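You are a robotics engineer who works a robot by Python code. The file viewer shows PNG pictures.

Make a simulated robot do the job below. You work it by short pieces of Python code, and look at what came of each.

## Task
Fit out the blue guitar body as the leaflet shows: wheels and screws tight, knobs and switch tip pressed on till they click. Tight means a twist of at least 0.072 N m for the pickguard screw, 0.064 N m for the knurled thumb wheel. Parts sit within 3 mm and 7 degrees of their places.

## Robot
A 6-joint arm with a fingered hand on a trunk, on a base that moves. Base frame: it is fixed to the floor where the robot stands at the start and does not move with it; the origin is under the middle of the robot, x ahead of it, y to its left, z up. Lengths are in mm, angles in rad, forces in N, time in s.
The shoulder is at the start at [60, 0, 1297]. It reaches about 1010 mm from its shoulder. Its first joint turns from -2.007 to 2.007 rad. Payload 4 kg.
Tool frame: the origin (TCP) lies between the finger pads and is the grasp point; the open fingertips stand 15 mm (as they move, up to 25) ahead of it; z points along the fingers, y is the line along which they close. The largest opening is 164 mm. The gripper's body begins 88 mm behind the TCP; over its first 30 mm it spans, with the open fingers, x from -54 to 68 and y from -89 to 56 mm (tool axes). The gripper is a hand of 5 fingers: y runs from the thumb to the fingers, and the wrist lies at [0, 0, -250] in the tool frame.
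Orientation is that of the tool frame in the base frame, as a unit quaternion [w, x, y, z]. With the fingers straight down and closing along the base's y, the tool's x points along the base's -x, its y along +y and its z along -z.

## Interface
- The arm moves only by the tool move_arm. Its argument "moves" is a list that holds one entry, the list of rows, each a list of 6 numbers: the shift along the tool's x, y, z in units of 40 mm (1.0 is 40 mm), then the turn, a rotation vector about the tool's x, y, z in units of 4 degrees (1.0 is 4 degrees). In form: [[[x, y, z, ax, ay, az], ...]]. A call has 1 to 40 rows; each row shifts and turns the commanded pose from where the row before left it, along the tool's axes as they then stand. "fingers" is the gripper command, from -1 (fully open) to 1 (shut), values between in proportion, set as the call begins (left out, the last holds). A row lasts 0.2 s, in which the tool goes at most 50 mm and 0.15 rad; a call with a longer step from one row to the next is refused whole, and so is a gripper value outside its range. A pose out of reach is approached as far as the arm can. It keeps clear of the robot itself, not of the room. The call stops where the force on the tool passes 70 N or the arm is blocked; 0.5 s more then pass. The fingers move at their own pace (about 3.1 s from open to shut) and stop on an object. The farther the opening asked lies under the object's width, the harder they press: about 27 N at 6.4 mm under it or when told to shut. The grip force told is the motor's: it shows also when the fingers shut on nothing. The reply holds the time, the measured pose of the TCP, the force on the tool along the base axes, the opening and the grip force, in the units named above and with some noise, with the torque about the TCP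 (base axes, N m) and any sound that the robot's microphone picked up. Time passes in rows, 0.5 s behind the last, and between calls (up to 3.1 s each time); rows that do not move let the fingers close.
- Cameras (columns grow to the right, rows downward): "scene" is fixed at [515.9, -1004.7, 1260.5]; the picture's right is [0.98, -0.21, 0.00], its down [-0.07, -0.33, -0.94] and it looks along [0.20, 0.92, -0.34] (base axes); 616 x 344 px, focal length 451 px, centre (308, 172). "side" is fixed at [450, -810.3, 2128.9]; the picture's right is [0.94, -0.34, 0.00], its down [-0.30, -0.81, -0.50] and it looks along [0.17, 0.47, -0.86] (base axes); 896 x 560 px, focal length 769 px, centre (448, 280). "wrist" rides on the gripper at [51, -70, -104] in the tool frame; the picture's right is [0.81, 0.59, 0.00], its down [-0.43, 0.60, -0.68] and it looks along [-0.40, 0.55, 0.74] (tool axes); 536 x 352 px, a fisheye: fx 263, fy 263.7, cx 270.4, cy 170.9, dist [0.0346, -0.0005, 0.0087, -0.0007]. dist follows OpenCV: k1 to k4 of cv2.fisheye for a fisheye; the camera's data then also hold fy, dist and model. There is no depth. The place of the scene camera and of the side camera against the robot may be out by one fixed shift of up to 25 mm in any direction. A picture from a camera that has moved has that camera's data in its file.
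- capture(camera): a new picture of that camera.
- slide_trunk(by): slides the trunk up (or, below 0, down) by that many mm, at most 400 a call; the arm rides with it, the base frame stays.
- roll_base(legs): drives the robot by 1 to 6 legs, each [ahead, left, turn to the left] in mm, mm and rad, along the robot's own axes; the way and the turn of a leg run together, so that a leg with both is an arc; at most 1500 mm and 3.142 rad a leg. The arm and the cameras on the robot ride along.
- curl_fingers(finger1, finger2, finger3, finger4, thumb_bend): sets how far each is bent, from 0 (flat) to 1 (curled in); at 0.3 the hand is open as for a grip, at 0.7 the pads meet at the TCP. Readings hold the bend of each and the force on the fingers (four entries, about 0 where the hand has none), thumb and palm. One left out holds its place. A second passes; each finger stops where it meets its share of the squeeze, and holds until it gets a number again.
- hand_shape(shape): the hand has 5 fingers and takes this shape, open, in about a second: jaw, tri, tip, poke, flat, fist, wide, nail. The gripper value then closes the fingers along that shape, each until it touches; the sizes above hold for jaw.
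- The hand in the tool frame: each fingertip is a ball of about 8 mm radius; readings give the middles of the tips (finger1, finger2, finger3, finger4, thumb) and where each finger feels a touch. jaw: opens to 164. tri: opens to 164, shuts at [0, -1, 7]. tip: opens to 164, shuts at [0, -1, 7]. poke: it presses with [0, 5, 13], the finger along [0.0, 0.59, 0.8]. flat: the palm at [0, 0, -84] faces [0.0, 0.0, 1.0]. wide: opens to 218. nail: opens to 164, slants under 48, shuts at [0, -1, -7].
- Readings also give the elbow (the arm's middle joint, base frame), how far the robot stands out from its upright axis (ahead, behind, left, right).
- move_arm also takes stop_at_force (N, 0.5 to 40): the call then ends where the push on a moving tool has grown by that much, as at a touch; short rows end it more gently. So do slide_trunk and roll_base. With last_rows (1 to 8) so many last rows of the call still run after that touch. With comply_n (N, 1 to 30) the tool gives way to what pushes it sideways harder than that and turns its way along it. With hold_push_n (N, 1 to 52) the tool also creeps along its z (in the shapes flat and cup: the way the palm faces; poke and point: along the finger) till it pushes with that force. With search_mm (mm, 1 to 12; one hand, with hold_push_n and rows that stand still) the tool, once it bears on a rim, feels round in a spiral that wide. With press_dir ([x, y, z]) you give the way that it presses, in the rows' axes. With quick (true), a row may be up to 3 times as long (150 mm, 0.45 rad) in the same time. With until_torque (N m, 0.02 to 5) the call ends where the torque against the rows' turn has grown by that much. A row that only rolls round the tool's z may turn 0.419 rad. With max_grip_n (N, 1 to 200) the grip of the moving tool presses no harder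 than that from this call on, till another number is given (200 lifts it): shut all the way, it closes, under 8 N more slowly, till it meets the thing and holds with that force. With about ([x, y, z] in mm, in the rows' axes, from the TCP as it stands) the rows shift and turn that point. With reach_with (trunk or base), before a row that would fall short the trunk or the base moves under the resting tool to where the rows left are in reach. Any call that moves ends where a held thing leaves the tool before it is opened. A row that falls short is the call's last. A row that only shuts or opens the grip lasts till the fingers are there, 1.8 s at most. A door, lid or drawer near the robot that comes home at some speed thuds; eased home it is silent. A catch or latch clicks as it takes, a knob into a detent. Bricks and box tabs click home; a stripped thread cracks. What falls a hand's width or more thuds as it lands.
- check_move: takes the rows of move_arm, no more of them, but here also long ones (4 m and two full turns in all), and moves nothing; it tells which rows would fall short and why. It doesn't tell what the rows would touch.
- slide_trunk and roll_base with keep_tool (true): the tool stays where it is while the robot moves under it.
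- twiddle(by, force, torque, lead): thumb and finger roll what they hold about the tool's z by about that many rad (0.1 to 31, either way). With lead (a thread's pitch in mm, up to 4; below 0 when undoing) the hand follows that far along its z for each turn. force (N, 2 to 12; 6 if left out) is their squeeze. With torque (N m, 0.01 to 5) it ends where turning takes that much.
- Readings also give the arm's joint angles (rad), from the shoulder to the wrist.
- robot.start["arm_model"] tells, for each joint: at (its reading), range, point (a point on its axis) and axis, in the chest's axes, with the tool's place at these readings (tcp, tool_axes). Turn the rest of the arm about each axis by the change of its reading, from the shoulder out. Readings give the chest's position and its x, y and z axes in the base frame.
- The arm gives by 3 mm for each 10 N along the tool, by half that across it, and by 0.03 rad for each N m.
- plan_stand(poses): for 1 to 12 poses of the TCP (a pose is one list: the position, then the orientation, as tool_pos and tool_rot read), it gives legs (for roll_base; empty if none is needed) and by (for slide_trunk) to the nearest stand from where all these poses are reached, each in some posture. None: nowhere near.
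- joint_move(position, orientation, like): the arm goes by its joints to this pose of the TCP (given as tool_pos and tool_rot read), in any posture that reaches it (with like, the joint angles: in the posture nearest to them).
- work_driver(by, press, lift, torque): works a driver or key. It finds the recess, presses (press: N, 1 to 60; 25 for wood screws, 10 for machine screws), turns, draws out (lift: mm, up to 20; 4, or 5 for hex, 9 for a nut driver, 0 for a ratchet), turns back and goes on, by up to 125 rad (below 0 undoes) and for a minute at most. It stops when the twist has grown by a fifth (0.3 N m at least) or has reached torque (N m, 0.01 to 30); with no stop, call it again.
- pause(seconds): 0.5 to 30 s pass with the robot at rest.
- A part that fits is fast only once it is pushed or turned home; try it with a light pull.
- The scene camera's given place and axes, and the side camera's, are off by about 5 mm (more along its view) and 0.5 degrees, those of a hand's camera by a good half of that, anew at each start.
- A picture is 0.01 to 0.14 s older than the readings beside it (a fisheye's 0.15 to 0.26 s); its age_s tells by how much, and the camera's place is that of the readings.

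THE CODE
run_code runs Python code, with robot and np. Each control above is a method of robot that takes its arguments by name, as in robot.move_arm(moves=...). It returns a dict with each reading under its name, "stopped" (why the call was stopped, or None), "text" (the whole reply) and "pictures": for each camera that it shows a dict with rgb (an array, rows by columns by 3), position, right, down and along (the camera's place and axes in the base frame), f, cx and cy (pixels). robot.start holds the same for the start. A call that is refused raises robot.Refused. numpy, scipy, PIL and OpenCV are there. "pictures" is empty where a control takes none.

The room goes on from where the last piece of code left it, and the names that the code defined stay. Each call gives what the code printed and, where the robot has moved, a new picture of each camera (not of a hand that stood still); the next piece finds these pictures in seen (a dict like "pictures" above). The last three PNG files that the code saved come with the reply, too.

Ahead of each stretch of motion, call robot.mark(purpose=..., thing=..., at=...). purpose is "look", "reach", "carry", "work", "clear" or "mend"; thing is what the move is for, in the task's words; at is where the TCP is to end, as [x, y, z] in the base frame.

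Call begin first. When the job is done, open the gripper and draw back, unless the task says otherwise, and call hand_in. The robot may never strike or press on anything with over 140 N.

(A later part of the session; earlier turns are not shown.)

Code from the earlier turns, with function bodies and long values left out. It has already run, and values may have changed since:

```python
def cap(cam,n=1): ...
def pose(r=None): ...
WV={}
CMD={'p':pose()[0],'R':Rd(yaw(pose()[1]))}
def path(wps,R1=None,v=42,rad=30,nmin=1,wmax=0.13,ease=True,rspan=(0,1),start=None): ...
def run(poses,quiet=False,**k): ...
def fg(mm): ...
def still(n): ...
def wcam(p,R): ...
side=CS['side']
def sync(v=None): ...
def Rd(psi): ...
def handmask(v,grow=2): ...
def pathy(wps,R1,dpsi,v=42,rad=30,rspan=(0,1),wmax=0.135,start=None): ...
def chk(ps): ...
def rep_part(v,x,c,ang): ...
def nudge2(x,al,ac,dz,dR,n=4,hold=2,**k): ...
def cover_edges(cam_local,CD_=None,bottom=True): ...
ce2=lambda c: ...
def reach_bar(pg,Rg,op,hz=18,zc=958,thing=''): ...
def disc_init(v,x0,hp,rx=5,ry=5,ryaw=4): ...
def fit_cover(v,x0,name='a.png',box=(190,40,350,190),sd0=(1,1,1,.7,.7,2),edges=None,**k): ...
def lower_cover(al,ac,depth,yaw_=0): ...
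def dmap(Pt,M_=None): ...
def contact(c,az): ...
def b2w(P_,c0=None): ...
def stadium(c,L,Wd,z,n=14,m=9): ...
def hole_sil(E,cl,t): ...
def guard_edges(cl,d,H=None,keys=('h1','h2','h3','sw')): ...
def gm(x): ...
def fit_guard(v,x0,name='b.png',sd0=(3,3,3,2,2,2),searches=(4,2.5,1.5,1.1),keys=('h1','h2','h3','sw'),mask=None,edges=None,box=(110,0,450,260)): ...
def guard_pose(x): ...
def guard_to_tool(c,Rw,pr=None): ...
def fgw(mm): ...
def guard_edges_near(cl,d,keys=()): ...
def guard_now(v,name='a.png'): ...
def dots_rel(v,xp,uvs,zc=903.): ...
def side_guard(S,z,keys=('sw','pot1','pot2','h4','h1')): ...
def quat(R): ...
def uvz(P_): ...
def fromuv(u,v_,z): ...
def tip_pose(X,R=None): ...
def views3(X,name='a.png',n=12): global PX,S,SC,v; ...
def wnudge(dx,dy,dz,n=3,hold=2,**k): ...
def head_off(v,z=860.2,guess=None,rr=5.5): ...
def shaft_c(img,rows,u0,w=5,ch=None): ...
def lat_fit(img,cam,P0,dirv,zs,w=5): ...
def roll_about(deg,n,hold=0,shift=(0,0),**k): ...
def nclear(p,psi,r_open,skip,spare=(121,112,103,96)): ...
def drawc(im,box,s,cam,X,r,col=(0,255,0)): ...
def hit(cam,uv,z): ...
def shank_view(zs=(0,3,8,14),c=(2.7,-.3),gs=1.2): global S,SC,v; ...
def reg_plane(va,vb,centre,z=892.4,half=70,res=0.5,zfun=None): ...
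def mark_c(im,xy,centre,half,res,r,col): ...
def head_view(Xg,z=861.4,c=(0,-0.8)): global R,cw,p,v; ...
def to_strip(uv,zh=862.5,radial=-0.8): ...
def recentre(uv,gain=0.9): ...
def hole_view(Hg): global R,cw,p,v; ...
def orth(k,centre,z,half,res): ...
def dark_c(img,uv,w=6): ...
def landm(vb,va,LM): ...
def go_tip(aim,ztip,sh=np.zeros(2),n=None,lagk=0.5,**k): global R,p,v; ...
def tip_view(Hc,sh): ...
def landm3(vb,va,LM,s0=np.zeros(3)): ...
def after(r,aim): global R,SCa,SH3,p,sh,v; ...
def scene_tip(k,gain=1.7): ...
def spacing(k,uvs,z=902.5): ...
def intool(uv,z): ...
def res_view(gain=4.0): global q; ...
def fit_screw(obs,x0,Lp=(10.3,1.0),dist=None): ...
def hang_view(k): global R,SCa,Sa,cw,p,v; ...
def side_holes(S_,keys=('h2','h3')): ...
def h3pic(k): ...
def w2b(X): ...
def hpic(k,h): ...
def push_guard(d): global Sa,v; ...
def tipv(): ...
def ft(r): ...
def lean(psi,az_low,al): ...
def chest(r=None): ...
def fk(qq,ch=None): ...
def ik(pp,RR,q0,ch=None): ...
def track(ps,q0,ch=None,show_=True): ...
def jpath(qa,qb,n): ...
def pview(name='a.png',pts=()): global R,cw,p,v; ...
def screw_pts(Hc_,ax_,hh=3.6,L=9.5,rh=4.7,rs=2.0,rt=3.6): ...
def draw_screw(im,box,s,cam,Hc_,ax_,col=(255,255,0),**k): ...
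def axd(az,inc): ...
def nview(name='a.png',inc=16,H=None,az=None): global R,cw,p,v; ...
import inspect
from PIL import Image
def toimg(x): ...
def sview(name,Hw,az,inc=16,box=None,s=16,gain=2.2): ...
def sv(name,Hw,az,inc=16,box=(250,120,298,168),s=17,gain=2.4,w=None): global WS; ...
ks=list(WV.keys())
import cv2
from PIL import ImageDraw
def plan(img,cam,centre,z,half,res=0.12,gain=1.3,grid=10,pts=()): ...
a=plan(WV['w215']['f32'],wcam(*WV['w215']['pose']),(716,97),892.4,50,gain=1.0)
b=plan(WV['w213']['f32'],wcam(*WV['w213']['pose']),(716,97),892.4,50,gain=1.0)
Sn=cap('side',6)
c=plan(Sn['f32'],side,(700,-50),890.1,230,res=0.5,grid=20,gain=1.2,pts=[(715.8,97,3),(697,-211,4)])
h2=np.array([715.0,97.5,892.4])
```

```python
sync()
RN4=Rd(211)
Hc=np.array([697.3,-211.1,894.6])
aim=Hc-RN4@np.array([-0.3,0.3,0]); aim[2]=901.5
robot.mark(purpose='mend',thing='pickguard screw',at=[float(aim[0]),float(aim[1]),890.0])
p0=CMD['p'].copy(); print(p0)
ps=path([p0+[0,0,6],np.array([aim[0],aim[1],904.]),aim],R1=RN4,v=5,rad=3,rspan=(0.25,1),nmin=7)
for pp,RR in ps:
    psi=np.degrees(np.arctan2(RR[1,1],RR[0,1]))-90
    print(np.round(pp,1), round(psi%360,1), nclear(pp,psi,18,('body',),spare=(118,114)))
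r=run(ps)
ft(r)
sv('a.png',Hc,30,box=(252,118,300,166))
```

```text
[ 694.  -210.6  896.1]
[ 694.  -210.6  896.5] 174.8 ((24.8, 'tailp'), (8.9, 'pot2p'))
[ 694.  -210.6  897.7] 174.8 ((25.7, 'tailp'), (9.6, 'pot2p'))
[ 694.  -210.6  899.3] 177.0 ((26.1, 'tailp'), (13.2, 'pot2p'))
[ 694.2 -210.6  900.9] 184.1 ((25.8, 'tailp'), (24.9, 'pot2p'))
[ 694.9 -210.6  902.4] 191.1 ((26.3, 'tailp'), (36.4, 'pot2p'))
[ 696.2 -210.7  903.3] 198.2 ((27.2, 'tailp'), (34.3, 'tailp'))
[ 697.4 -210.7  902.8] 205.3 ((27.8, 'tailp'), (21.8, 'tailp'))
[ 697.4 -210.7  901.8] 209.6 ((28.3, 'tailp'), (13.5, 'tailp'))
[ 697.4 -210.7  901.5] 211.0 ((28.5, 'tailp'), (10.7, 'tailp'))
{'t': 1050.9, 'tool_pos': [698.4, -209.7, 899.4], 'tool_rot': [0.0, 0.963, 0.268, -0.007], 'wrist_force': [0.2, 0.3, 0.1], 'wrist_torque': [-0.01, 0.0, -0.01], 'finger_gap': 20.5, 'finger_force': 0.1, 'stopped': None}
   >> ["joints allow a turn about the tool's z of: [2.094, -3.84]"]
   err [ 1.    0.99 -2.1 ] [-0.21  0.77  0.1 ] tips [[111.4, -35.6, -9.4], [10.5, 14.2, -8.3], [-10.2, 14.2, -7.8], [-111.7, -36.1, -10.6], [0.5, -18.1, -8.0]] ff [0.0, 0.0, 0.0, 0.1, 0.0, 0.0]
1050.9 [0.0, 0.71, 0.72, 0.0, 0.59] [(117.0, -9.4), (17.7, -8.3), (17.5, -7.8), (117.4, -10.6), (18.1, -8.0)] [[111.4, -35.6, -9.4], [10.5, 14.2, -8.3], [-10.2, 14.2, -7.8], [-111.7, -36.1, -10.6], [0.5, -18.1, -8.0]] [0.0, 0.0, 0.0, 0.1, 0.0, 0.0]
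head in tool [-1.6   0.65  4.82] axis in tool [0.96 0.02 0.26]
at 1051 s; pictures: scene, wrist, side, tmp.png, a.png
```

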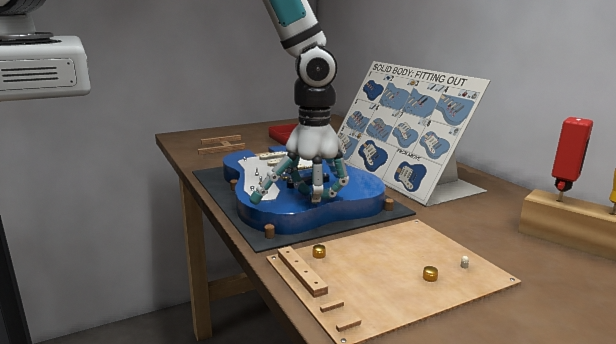

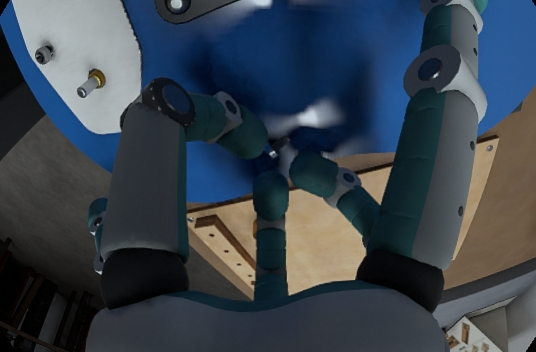

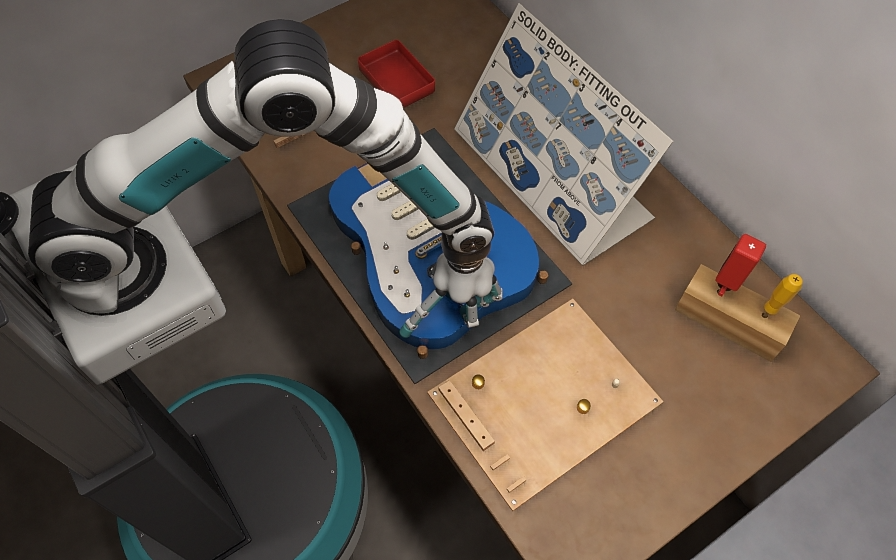

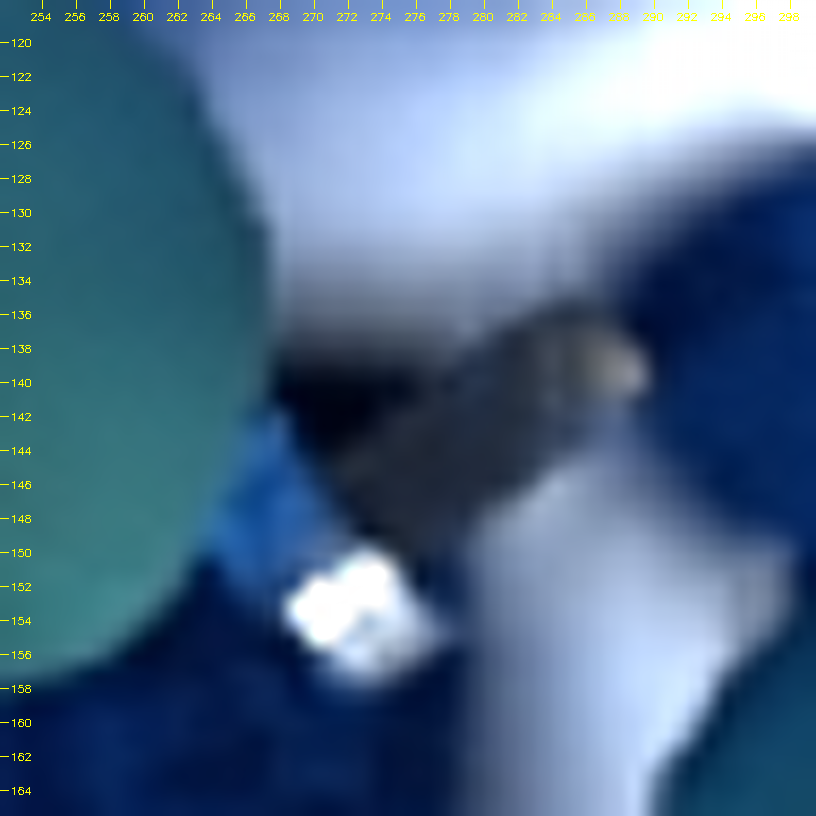

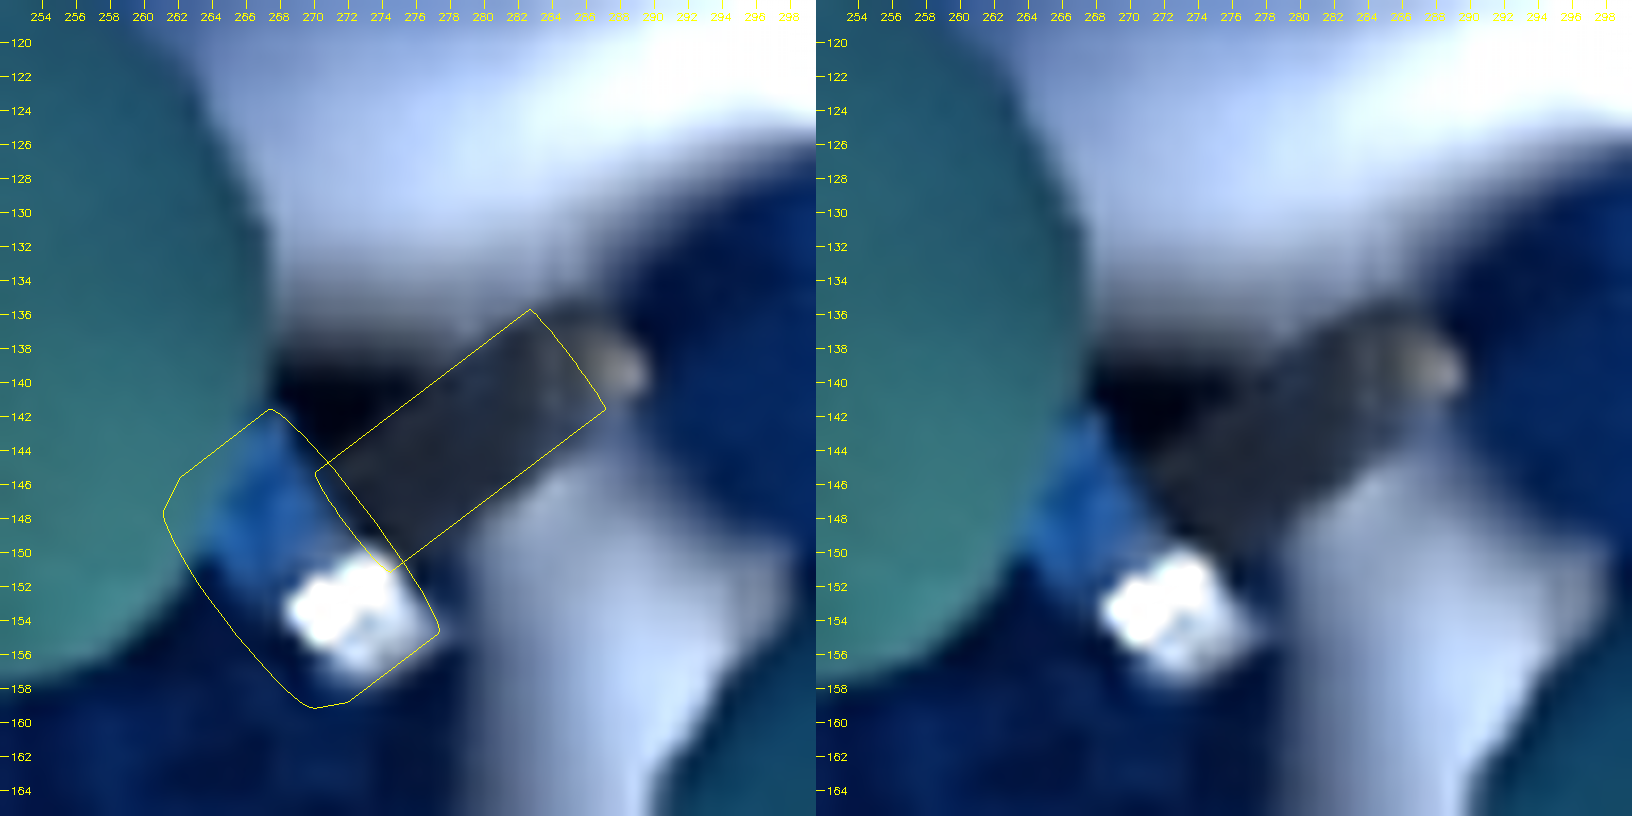

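```python
p,R=pose()
d=R@np.array([-1.0,0.2,0]); d[2]=-8.3
r=run(path([CMD['p']+d],v=5,nmin=3),quiet=True)
r=run(still(4),hold_push_n=4)
ft(r); print(r.get('mean force'))
sv('a.png',Hc+[0.5,0.3,0],29,box=(252,130,300,178))
```

```text
{'t': 1053.1, 'tool_pos': [697.2, -209.6, 890.0], 'tool_rot': [0.0, 0.964, 0.267, -0.006], 'wrist_force': [-0.2, 0.8, 5.2], 'wrist_torque': [-0.04, -0.03, -0.01], 'finger_gap': 20.0, 'finger_force': 0.1, 'stopped': None}
   >> ['mean force: [0.14, 0.31, 3.11]', 'touch: [-, [10.5, 13.6, 0.5], [-10.0, 14.1, -0.3], -, [1.2, -17.8, 0.6]]', "joints allow a turn about the tool's z of: [2.094, -3.84]"]
   err [0. 0. 0.] [-0.18  0.66 -0.04] tips [[111.4, -35.6, -9.4], [10.0, 14.3, -8.8], [-10.2, 14.2, -7.8], [-111.7, -36.1, -10.6], [0.5, -18.1, -8.0]] ff [0.1, 3.2, 0.5, 0.0, 1.4, 0.0]
1053.1 [0.0, 0.71, 0.71, 0.0, 0.59] [(117.0, -9.4), (17.4, -8.8), (17.5, -7.8), (117.4, -10.6), (18.1, -8.0)] [[111.4, -35.6, -9.4], [10.0, 14.3, -8.8], [-10.2, 14.2, -7.8], [-111.7, -36.1, -10.6], [0.5, -18.1, -8.0]] [0.1, 3.2, 0.5, 0.0, 1.4, 0.0]
[0.14, 0.31, 3.11]
head in tool [-0.16  1.32 -4.6 ] axis in tool [0.96 0.03 0.26]
at 1053 s; pictures: scene, wrist, side, tmp.png, a.png
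```

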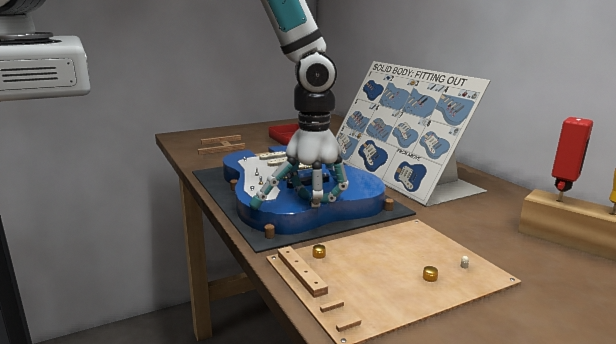

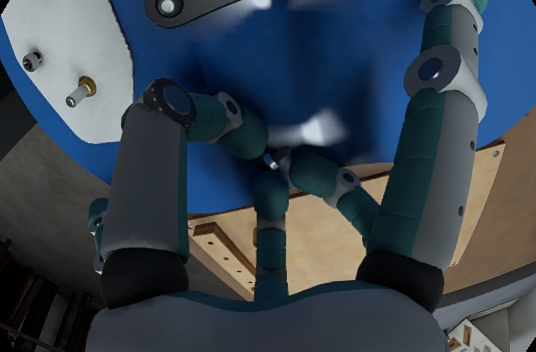

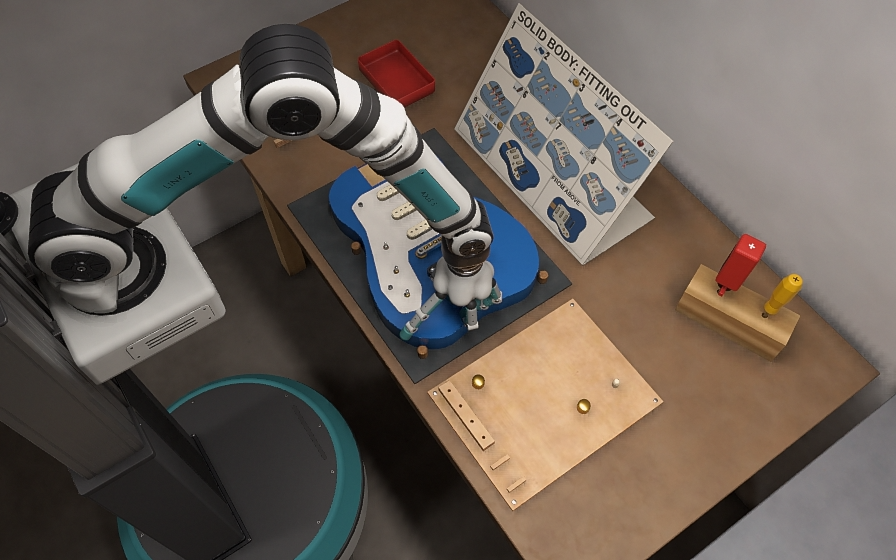

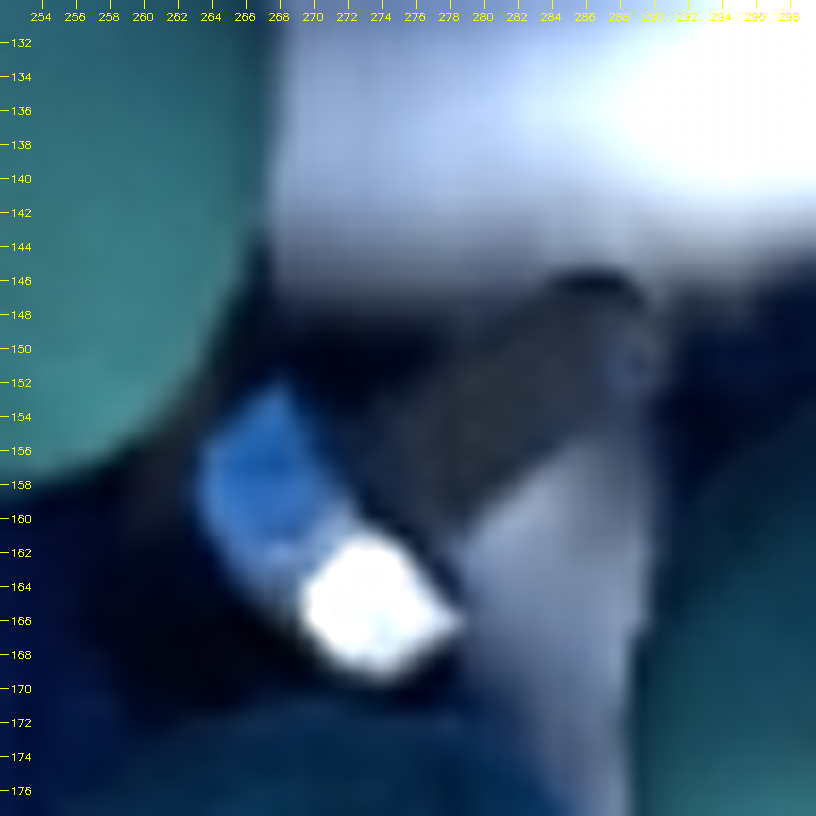

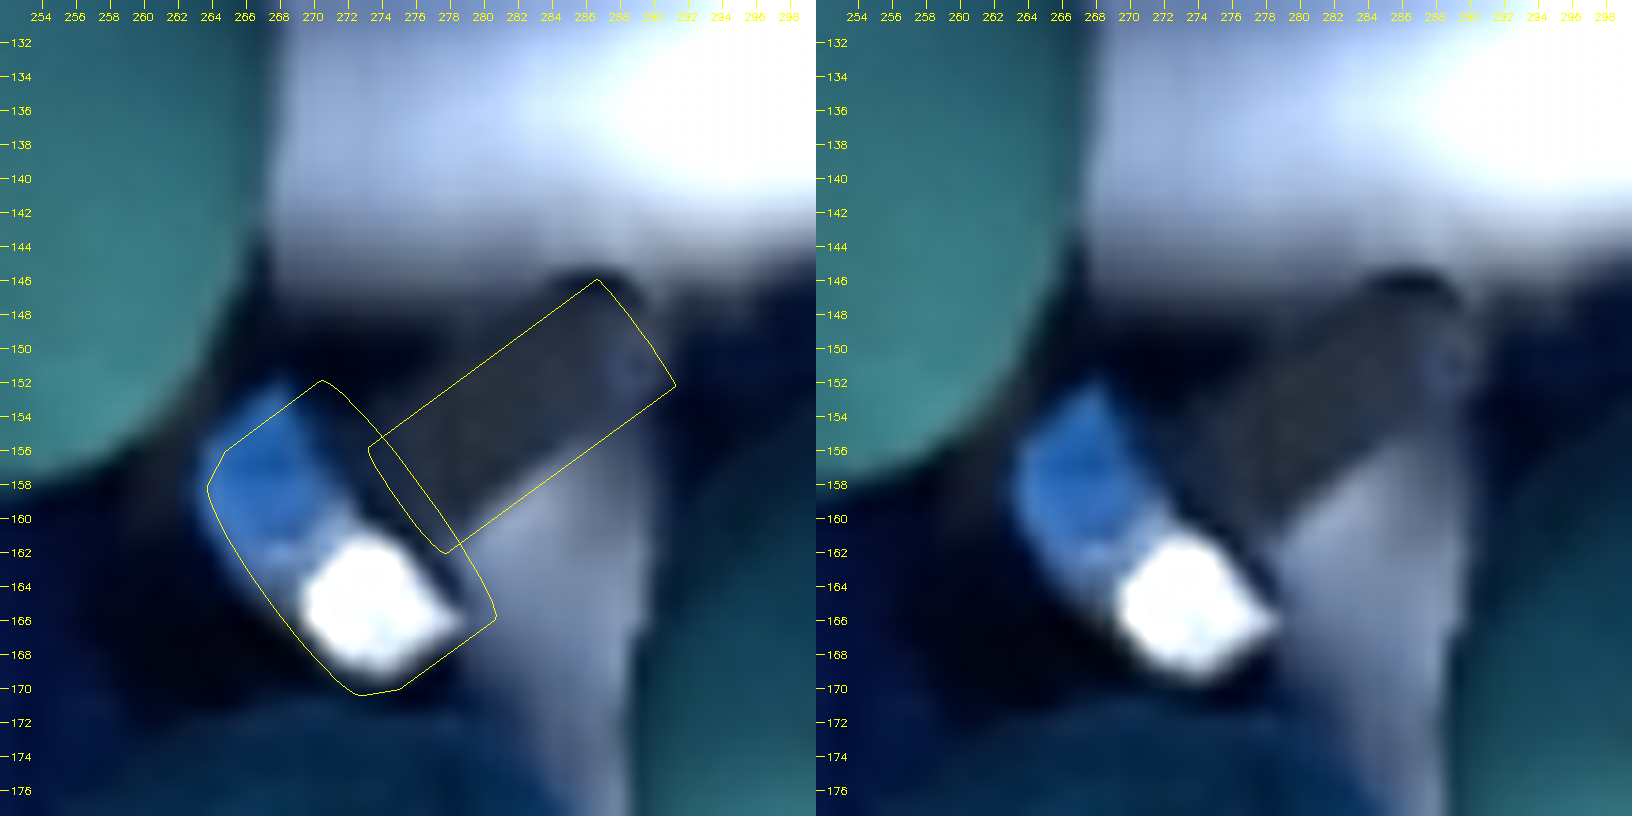

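```python
r=run(still(5),fingers=fg(5.5),max_grip_n=3)
ft(r); print(r.get('mean force'))
sv('a.png',Hc+[0.0,0.3,0],29,box=(252,130,300,178))
```

```text
{'t': 1054.6, 'tool_pos': [697.4, -209.2, 889.5], 'tool_rot': [-0.001, 0.964, 0.267, -0.004], 'wrist_force': [-1.0, 0.1, 4.9], 'wrist_torque': [0.19, -0.08, -0.02], 'finger_gap': 8.6, 'finger_force': 2.8, 'stopped': None}
   >> ['mean force: [-0.07, -0.01, 4.71]', 'touch: [[110.6, -35.2, -1.0], [2.2, 6.3, -5.2], [-3.2, 7.0, -3.7], [-102.8, -35.2, 0.6], [-0.3, -5.0, -5.8]]', "joints allow a turn about the tool's z of: [2.094, -3.84]"]
   err [ 0.2  0.4 -0.5] [-0.01  0.47 -0.04] tips [[109.8, -35.0, -8.2], [6.8, 9.4, -9.1], [-7.9, 9.8, -7.0], [-106.0, -34.0, -4.9], [1.0, -11.1, -8.4]] ff [2.5, 1.4, 1.4, 1.7, 1.0, 0.0]
1054.6 [0.08, 0.74, 0.74, 0.12, 0.63] [(115.2, -8.2), (11.6, -9.1), (12.6, -7.0), (111.3, -4.9), (11.1, -8.4)] [[109.8, -35.0, -8.2], [6.8, 9.4, -9.1], [-7.9, 9.8, -7.0], [-106.0, -34.0, -4.9], [1.0, -11.1, -8.4]] [2.5, 1.4, 1.4, 1.7, 1.0, 0.0]
[-0.07, -0.01, 4.71]
head in tool [-0.95  1.3  -5.1 ] axis in tool [0.96 0.03 0.27]
at 1055 s; pictures: scene, wrist, side, tmp.png, a.png
```

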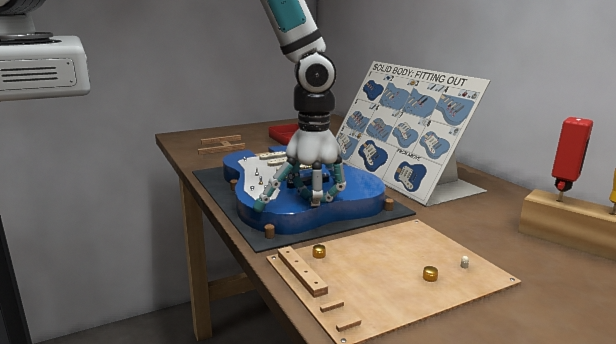

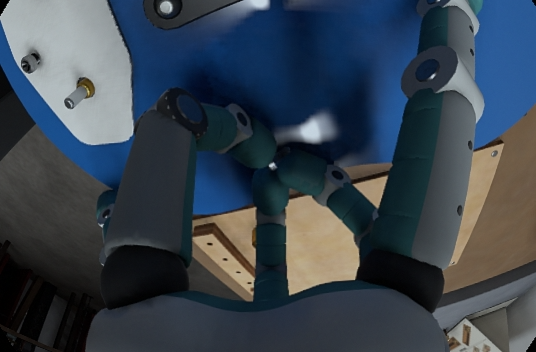

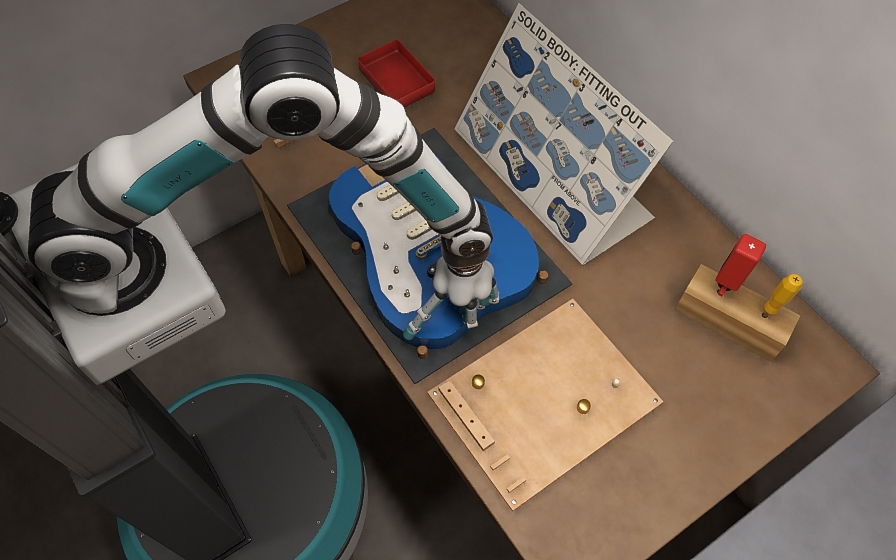

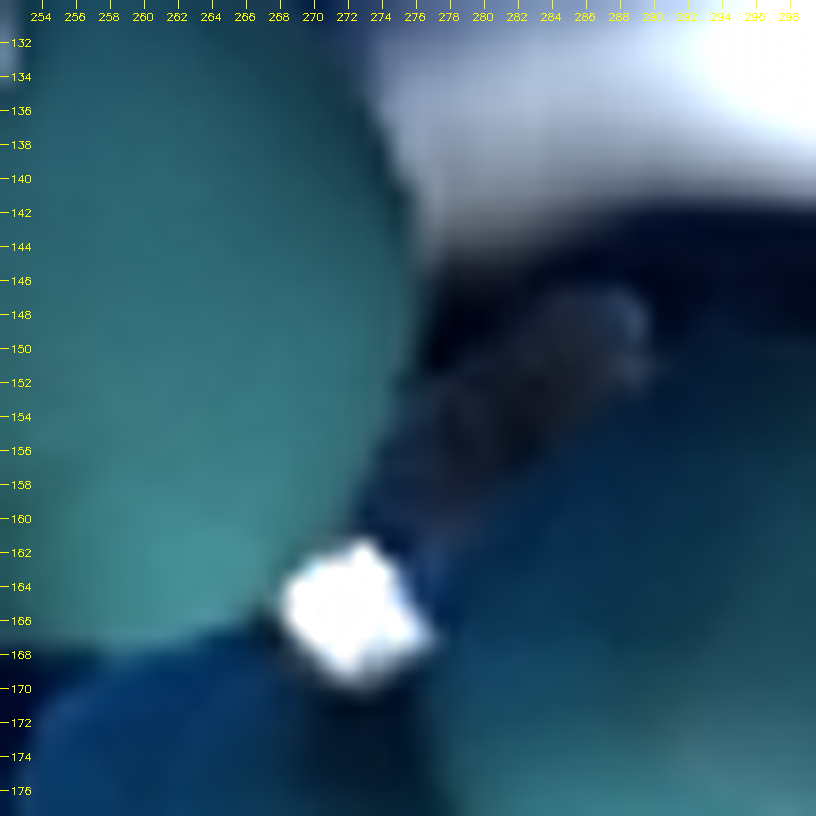

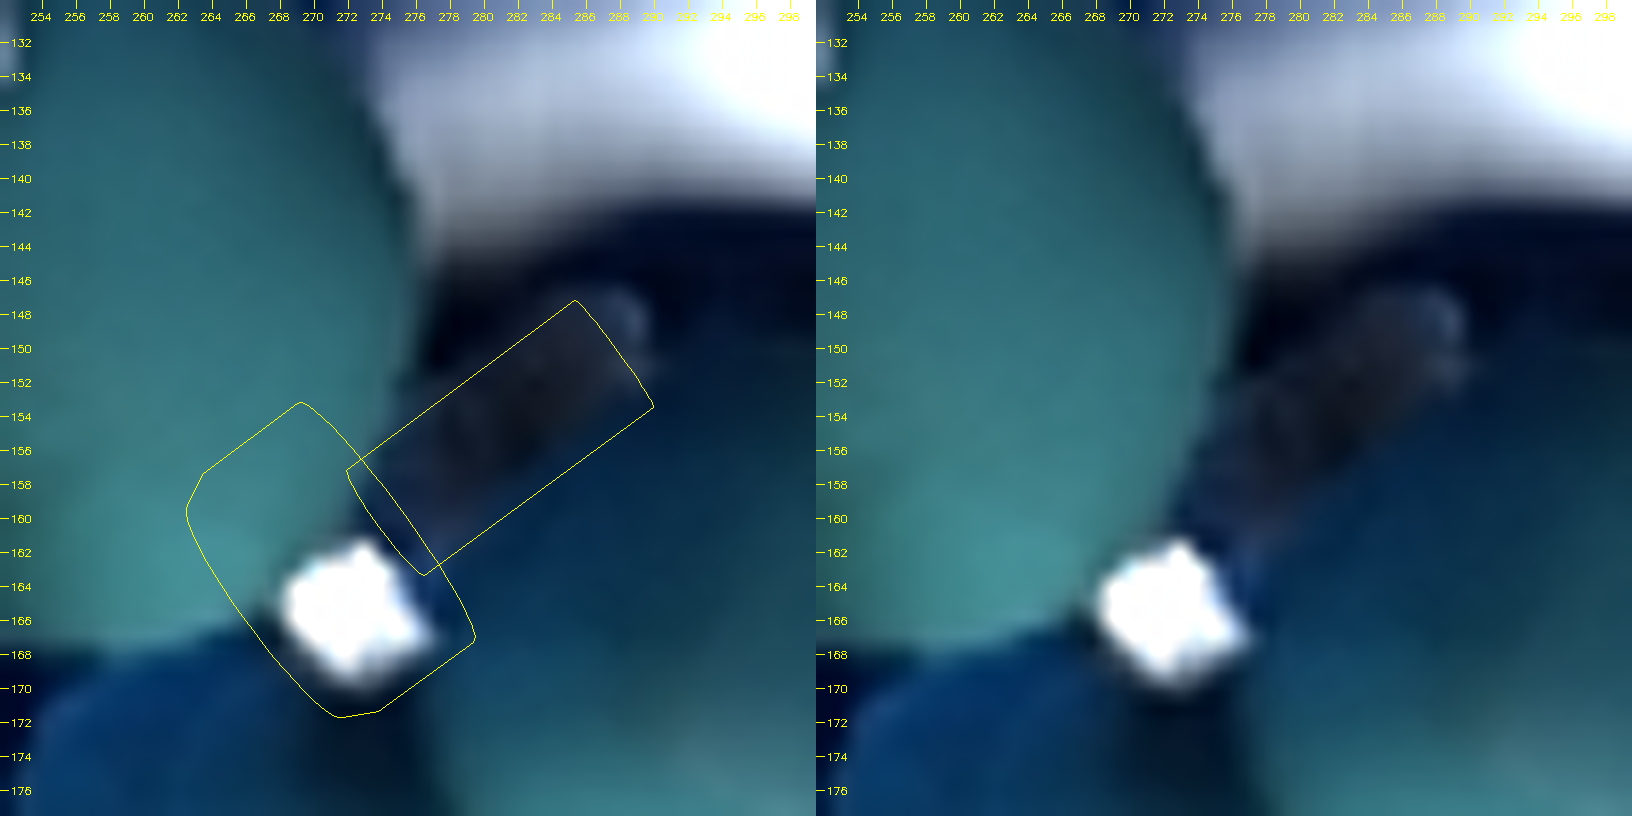

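```python
def svt(name,Ht,ang,inc,box=(252,130,300,178),**k):
    """screw model given in the tool frame: head centre Ht, tool angle of the shank, inclination"""
    p,R=pose()
    a_t=np.array([np.sin(np.radians(ang))*np.cos(np.radians(inc)),np.cos(np.radians(ang))*np.cos(np.radians(inc)),np.sin(np.radians(inc))])
    a=R@a_t
    sv(name,p+R@np.array(Ht,float),np.degrees(np.arctan2(a[1],a[0])),np.degrees(-np.arcsin(a[2])),box=box,**k)
robot.mark(purpose='carry',thing='pickguard screw',at=[723.0,95.0,893.0])
r=run(path([CMD['p']+[0,0,8]],v=3,nmin=4))
ft(r); print(r.get('mean force'))
svt('a.png',[-0.8,0.7,-5.0],90,16)
```

```text
{'t': 1055.9, 'tool_pos': [697.9, -210.8, 895.5], 'tool_rot': [0.0, 0.964, 0.267, -0.006], 'wrist_force': [-0.3, 1.1, 0.8], 'wrist_torque': [0.03, -0.05, 0.01], 'finger_gap': 8.5, 'finger_force': 3.0, 'stopped': None}
   >> ['touch: [[103.2, -32.3, 4.7], [1.0, 6.2, -6.5], [-1.5, 5.9, -6.4], -, [0.4, -4.0, -6.0]]', "joints allow a turn about the tool's z of: [2.094, -3.84]"]
   err [ 0.7 -1.2 -2.5] [-0.18  0.66 -0.04] tips [[103.1, -33.0, -2.7], [7.0, 8.8, -7.7], [-7.9, 9.8, -7.0], [-101.6, -33.0, -2.4], [1.0, -11.1, -8.4]] ff [0.6, 0.9, 0.8, 0.1, 0.8, 0.0]
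1055.9 [0.15, 0.74, 0.74, 0.16, 0.63] [(108.3, -2.7), (11.2, -7.7), (12.6, -7.0), (106.8, -2.4), (11.1, -8.4)] [[103.1, -33.0, -2.7], [7.0, 8.8, -7.7], [-7.9, 9.8, -7.0], [-101.6, -33.0, -2.4], [1.0, -11.1, -8.4]] [0.6, 0.9, 0.8, 0.1, 0.8, 0.0]
None
head in tool [-0.8  0.7 -5. ] axis in tool [0.96 0.   0.28]
at 1056 s; pictures: scene, wrist, side, tmp.png, a.png
```

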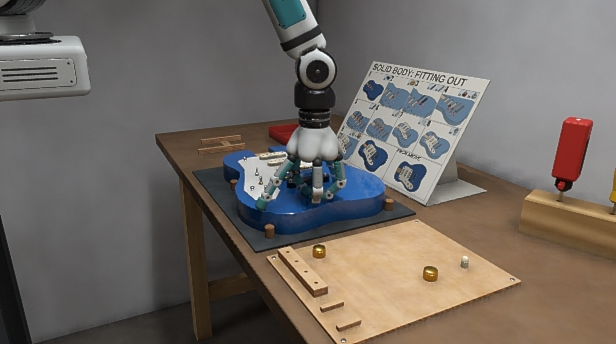

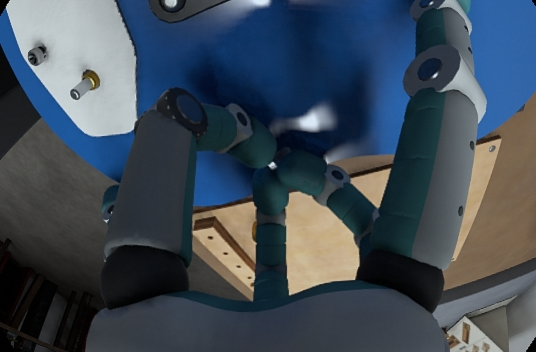

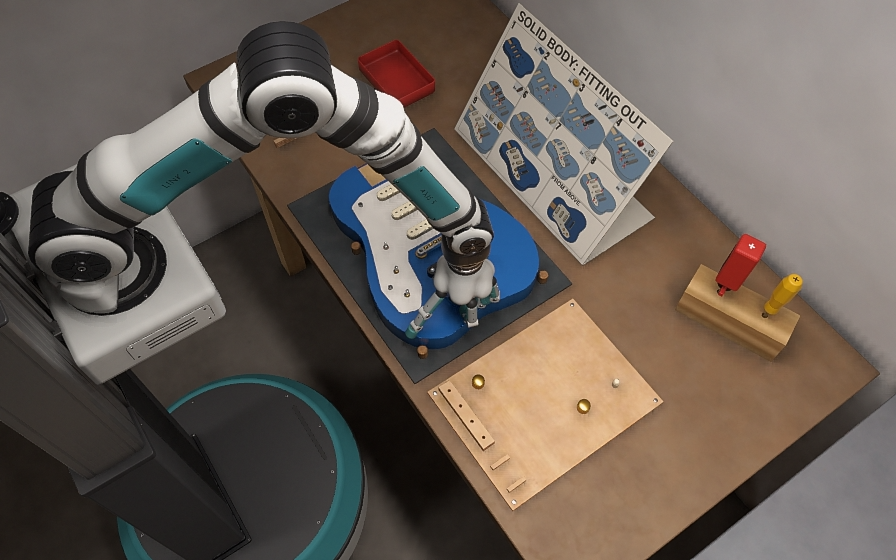

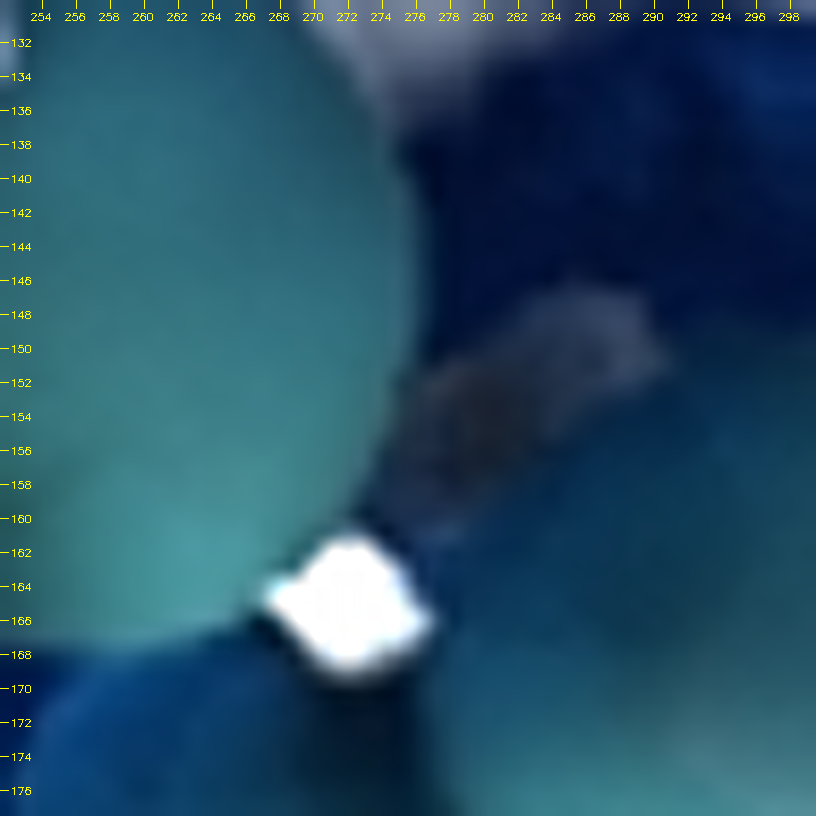

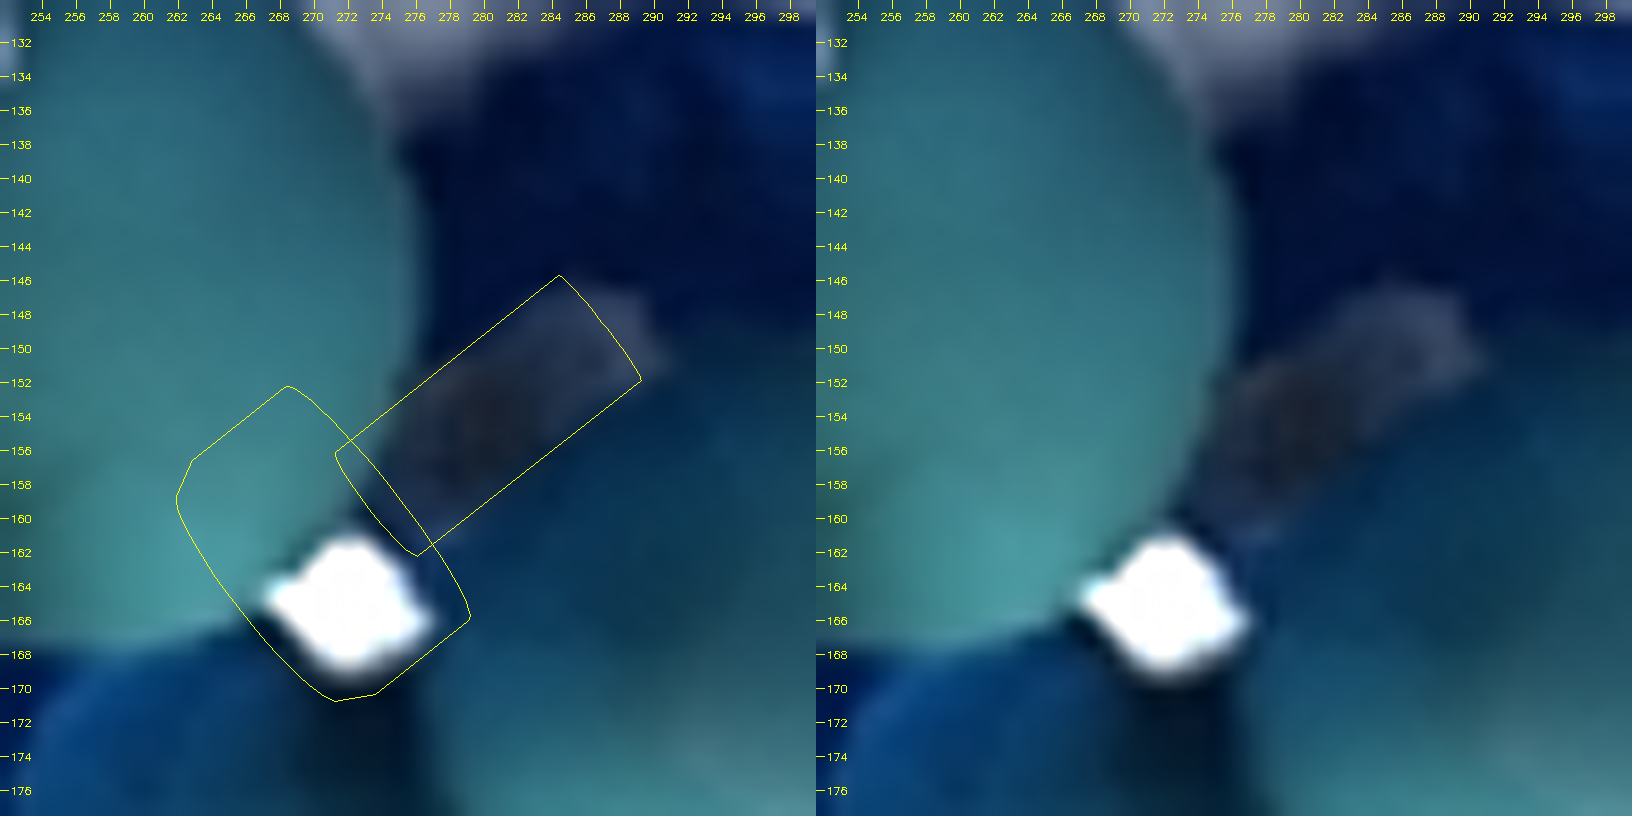

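```python
sync()
RH=Rd(344)
hd=np.array([np.cos(np.radians(344)),np.sin(np.radians(344)),0])
hov=np.array([715.0,97.5,901.0])+7.3*hd
p0=CMD['p'].copy()
wp=[p0+[6,1,7],np.array([775,-175,903.]),np.array([795,-90,903.]),np.array([778,0,903.]),np.array([750,70,903.]),hov]
# own turn profile along the path
ps=pathy(wp,RH,133,v=20,rad=30,rspan=(0.03,1.0))
print(len(ps))
for pp,RR in ps:
    psi=np.degrees(np.arctan2(RR[1,1],RR[0,1]))-90
    print(np.round(pp,1), round(psi%360,1), nclear(pp,psi,12,('body',),spare=(108,104)))
chk(ps)
```

```text
21
[ 701.2 -210.2  899.2] 213.4 ((32.2, 'tailp'), (7.4, 'tailp'))
[ 714.4 -204.5  902.1] 219.9 ((33.5, 'tailp'), (3.0, 'tailp'))
[ 732.3 -195.9  902.7] 226.4 ((32.5, 'tailp'), (8.7, 'tailp'))
[ 750.2 -187.1  902.8] 233.0 ((31.4, 'tailp'), (19.1, 'tailp'))
[ 766.1 -175.3  902.9] 239.5 ((27.8, 'tailp'), (30.6, 'tailp'))
[ 777.3 -159.   903. ] 246.0 ((19.3, 'tailp'), (34.1, 'post2'))
[ 783.2 -140.1  903. ] 252.6 ((7.0, 'tailp'), (27.5, 'sc3'))
[ 787.8 -120.8  903. ] 259.1 ((-0.6, 'stud2'), (19.2, 'sc3'))
[ 791.2 -101.2  903. ] 265.6 ((1.6, 'tailp'), (19.0, 'sc3'))
[791.8 -81.3 903. ] 272.2 ((9.6, 'bridgep'), (26.4, 'sc3'))
[789.6 -61.6 903. ] 278.7 ((3.0, 'bridgep'), (21.5, 'pk2'))
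[785.9 -42.  903. ] 285.2 ((6.4, 'bridgep'), (12.7, 'pk2'))
[782.2 -22.5 903. ] 291.8 ((6.6, 'sc3'), (11.5, 'pk2'))
[777.4  -3.2 903. ] 298.3 ((3.3, 'sc3'), (-2.6, 'pk1'))
[771.4  15.7 903. ] 304.8 ((11.0, 'sc3'), (-7.1, 'pk1'))
[764.3  34.3 903. ] 311.3 ((24.1, 'pk3'), (-7.1, 'pk1'))
[756.6  52.6 903. ] 317.9 ((16.7, 'pk2'), (-1.2, 'pk1'))
[746.9  69.9 902.6] 324.4 ((13.6, 'pk2'), (7.7, 'pk1'))
[733.8  84.8 901.8] 330.9 ((13.8, 'pk2'), (14.5, 'pk1'))
[725.   92.8 901.2] 337.5 ((11.7, 'pk1'), (13.7, 'pk1'))
[722.   95.5 901. ] 344.0 ((10.7, 'pk1'), (7.3, 'pk1'))
every row is in reach
fingertips at the last pose, as now bent (base frame): [[613.0, 92.0, 903.0], [717.0, 107.0, 908.0], [730.0, 104.0, 908.0], [810.0, 36.0, 902.0], [718.0, 85.0, 908.0]]
at 1056 s; pictures: scene, wrist, side
```

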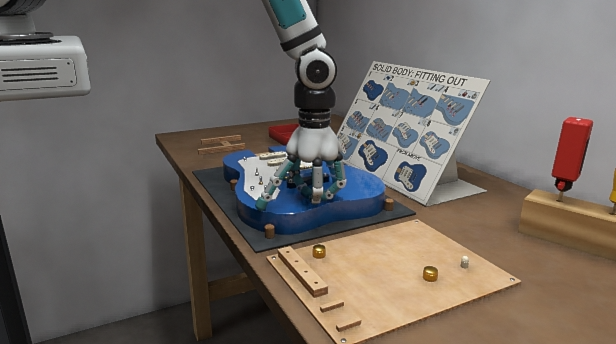

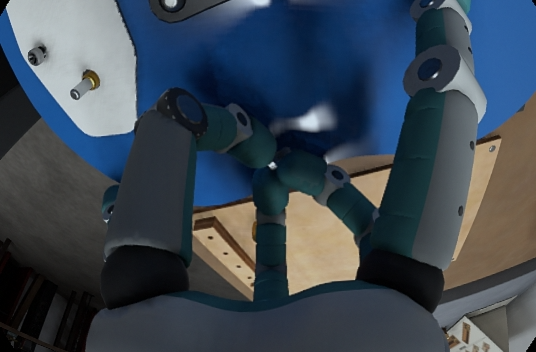

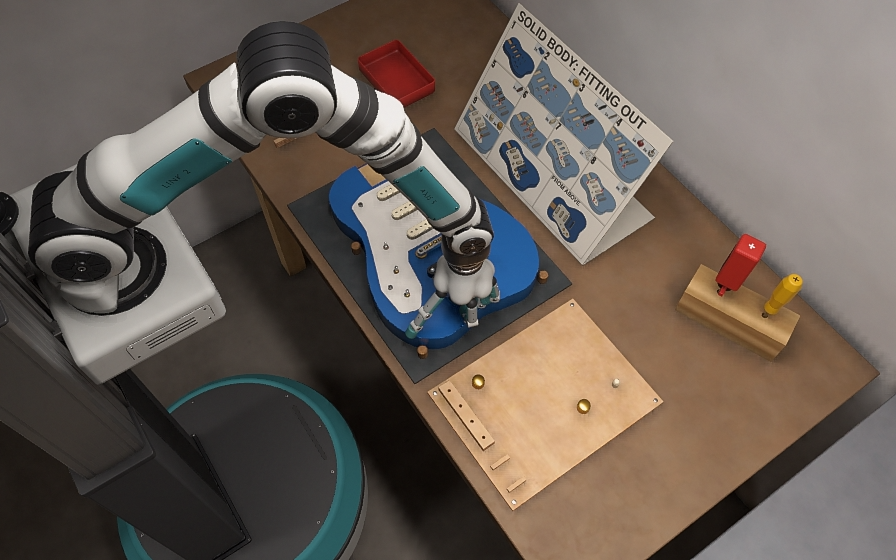

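```python
wp=[p0+[8,0,12],np.array([778,-175,911.]),np.array([800,-90,913.]),np.array([778,0,915.]),np.array([748,70,914.]),hov+[4,-4,5],hov]
ps=pathy(wp,RH,133,v=20,rad=30,rspan=(0.03,0.98))
worst=[]
for pp,RR in ps:
    psi=np.degrees(np.arctan2(RR[1,1],RR[0,1]))-90
    c_=nclear(pp,psi,12,('body',),spare=(108,104)); worst.append(min(c_[0][0],c_[1][0]))
    print(np.round(pp,1), round(psi%360,1), c_)
if min(worst)>3.5:
    r=run(ps)
    ft(r)
    svt('a.png',[-0.8,0.7,-5.0],90,16,box=(254,122,302,170))
```

```text
[ 700.6 -210.8  899.5] 213.1 ((32.7, 'tailp'), (8.0, 'tailp'))
[ 712.1 -207.3  906.4] 219.5 ((37.5, 'tailp'), (3.9, 'tailp'))
[ 729.5 -199.1  908.6] 225.9 ((37.6, 'tailp'), (8.6, 'tailp'))
[ 746.8 -190.5  909.5] 232.2 ((36.9, 'tailp'), (18.2, 'tailp'))
[ 763.3 -180.7  910.3] 238.6 ((35.0, 'tailp'), (29.1, 'tailp'))
[ 776.4 -166.6  911. ] 245.0 ((28.7, 'tailp'), (36.3, 'post2'))
[ 784.6 -149.1  911.6] 251.3 ((19.0, 'tailp'), (35.6, 'sc3'))
[ 789.5 -130.4  912. ] 257.7 ((11.5, 'tailp'), (25.3, 'sc3'))
[ 794.1 -111.6  912.5] 264.0 ((8.9, 'stud2'), (21.5, 'sc3'))
[796.3 -92.4 912.9] 270.4 ((14.0, 'tailp'), (24.9, 'sc3'))
[795.2 -73.2 913.4] 276.8 ((15.2, 'bridgep'), (32.4, 'pk2'))
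[791.3 -54.2 913.8] 283.1 ((11.9, 'bridgep'), (20.2, 'pk2'))
[786.7 -35.5 914.2] 289.5 ((15.7, 'bridgep'), (13.1, 'pk2'))
[781.8 -16.7 914.6] 295.9 ((15.8, 'sc3'), (14.3, 'pk2'))
[776.1   1.7 914.7] 302.2 ((15.2, 'sc3'), (5.2, 'pk1'))
[769.4  19.9 914.7] 308.6 ((21.0, 'sc3'), (4.6, 'pk1'))
[761.9  37.7 914.5] 315.0 ((28.2, 'pk2'), (4.4, 'pk1'))
[753.9  55.3 914. ] 321.3 ((22.0, 'pk2'), (5.0, 'pk1'))
[744.2  71.9 912.2] 327.7 ((19.0, 'pk2'), (9.3, 'pk1'))
[731.7  85.9 907.9] 334.1 ((17.5, 'pk2'), (13.1, 'pk1'))
[724.1  93.4 903.6] 340.4 ((12.7, 'pk1'), (10.8, 'pk1'))
[722.   95.5 901. ] 344.0 ((10.7, 'pk1'), (7.3, 'pk1'))
{'t': 1060.8, 'tool_pos': [720.5, 96.7, 900.4], 'tool_rot': [0.001, 0.137, 0.991, -0.002], 'wrist_force': [-0.2, -0.3, 0.3], 'wrist_torque': [0.0, -0.01, -0.01], 'finger_gap': 7.0, 'finger_force': 3.1, 'stopped': None}
   >> ['touch: [-, [2.3, 4.1, -5.8], [-2.4, 5.5, -5.9], -, [-0.4, -4.3, -4.8]]', "joints allow a turn about the tool's z of: [3.84, -2.094]"]
   err [-1.52  1.21 -0.6 ] [-0.24 -0.08  0.26] tips [[102.2, -32.7, -2.3], [6.0, 9.3, -8.3], [-7.3, 9.1, -7.6], [-101.6, -33.0, -2.4], [1.0, -11.1, -8.4]] ff [0.0, 0.8, 0.8, 0.1, 1.0, 0.0]
1060.8 [0.16, 0.74, 0.74, 0.16, 0.63] [(107.3, -2.3), (11.1, -8.3), (11.7, -7.6), (106.8, -2.4), (11.1, -8.4)] [[102.2, -32.7, -2.3], [6.0, 9.3, -8.3], [-7.3, 9.1, -7.6], [-101.6, -33.0, -2.4], [1.0, -11.1, -8.4]] [0.0, 0.8, 0.8, 0.1, 1.0, 0.0]
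head in tool [-0.8  0.7 -5. ] axis in tool [0.96 0.   0.28]
at 1061 s; pictures: scene, wrist, side, tmp.png, a.png
```

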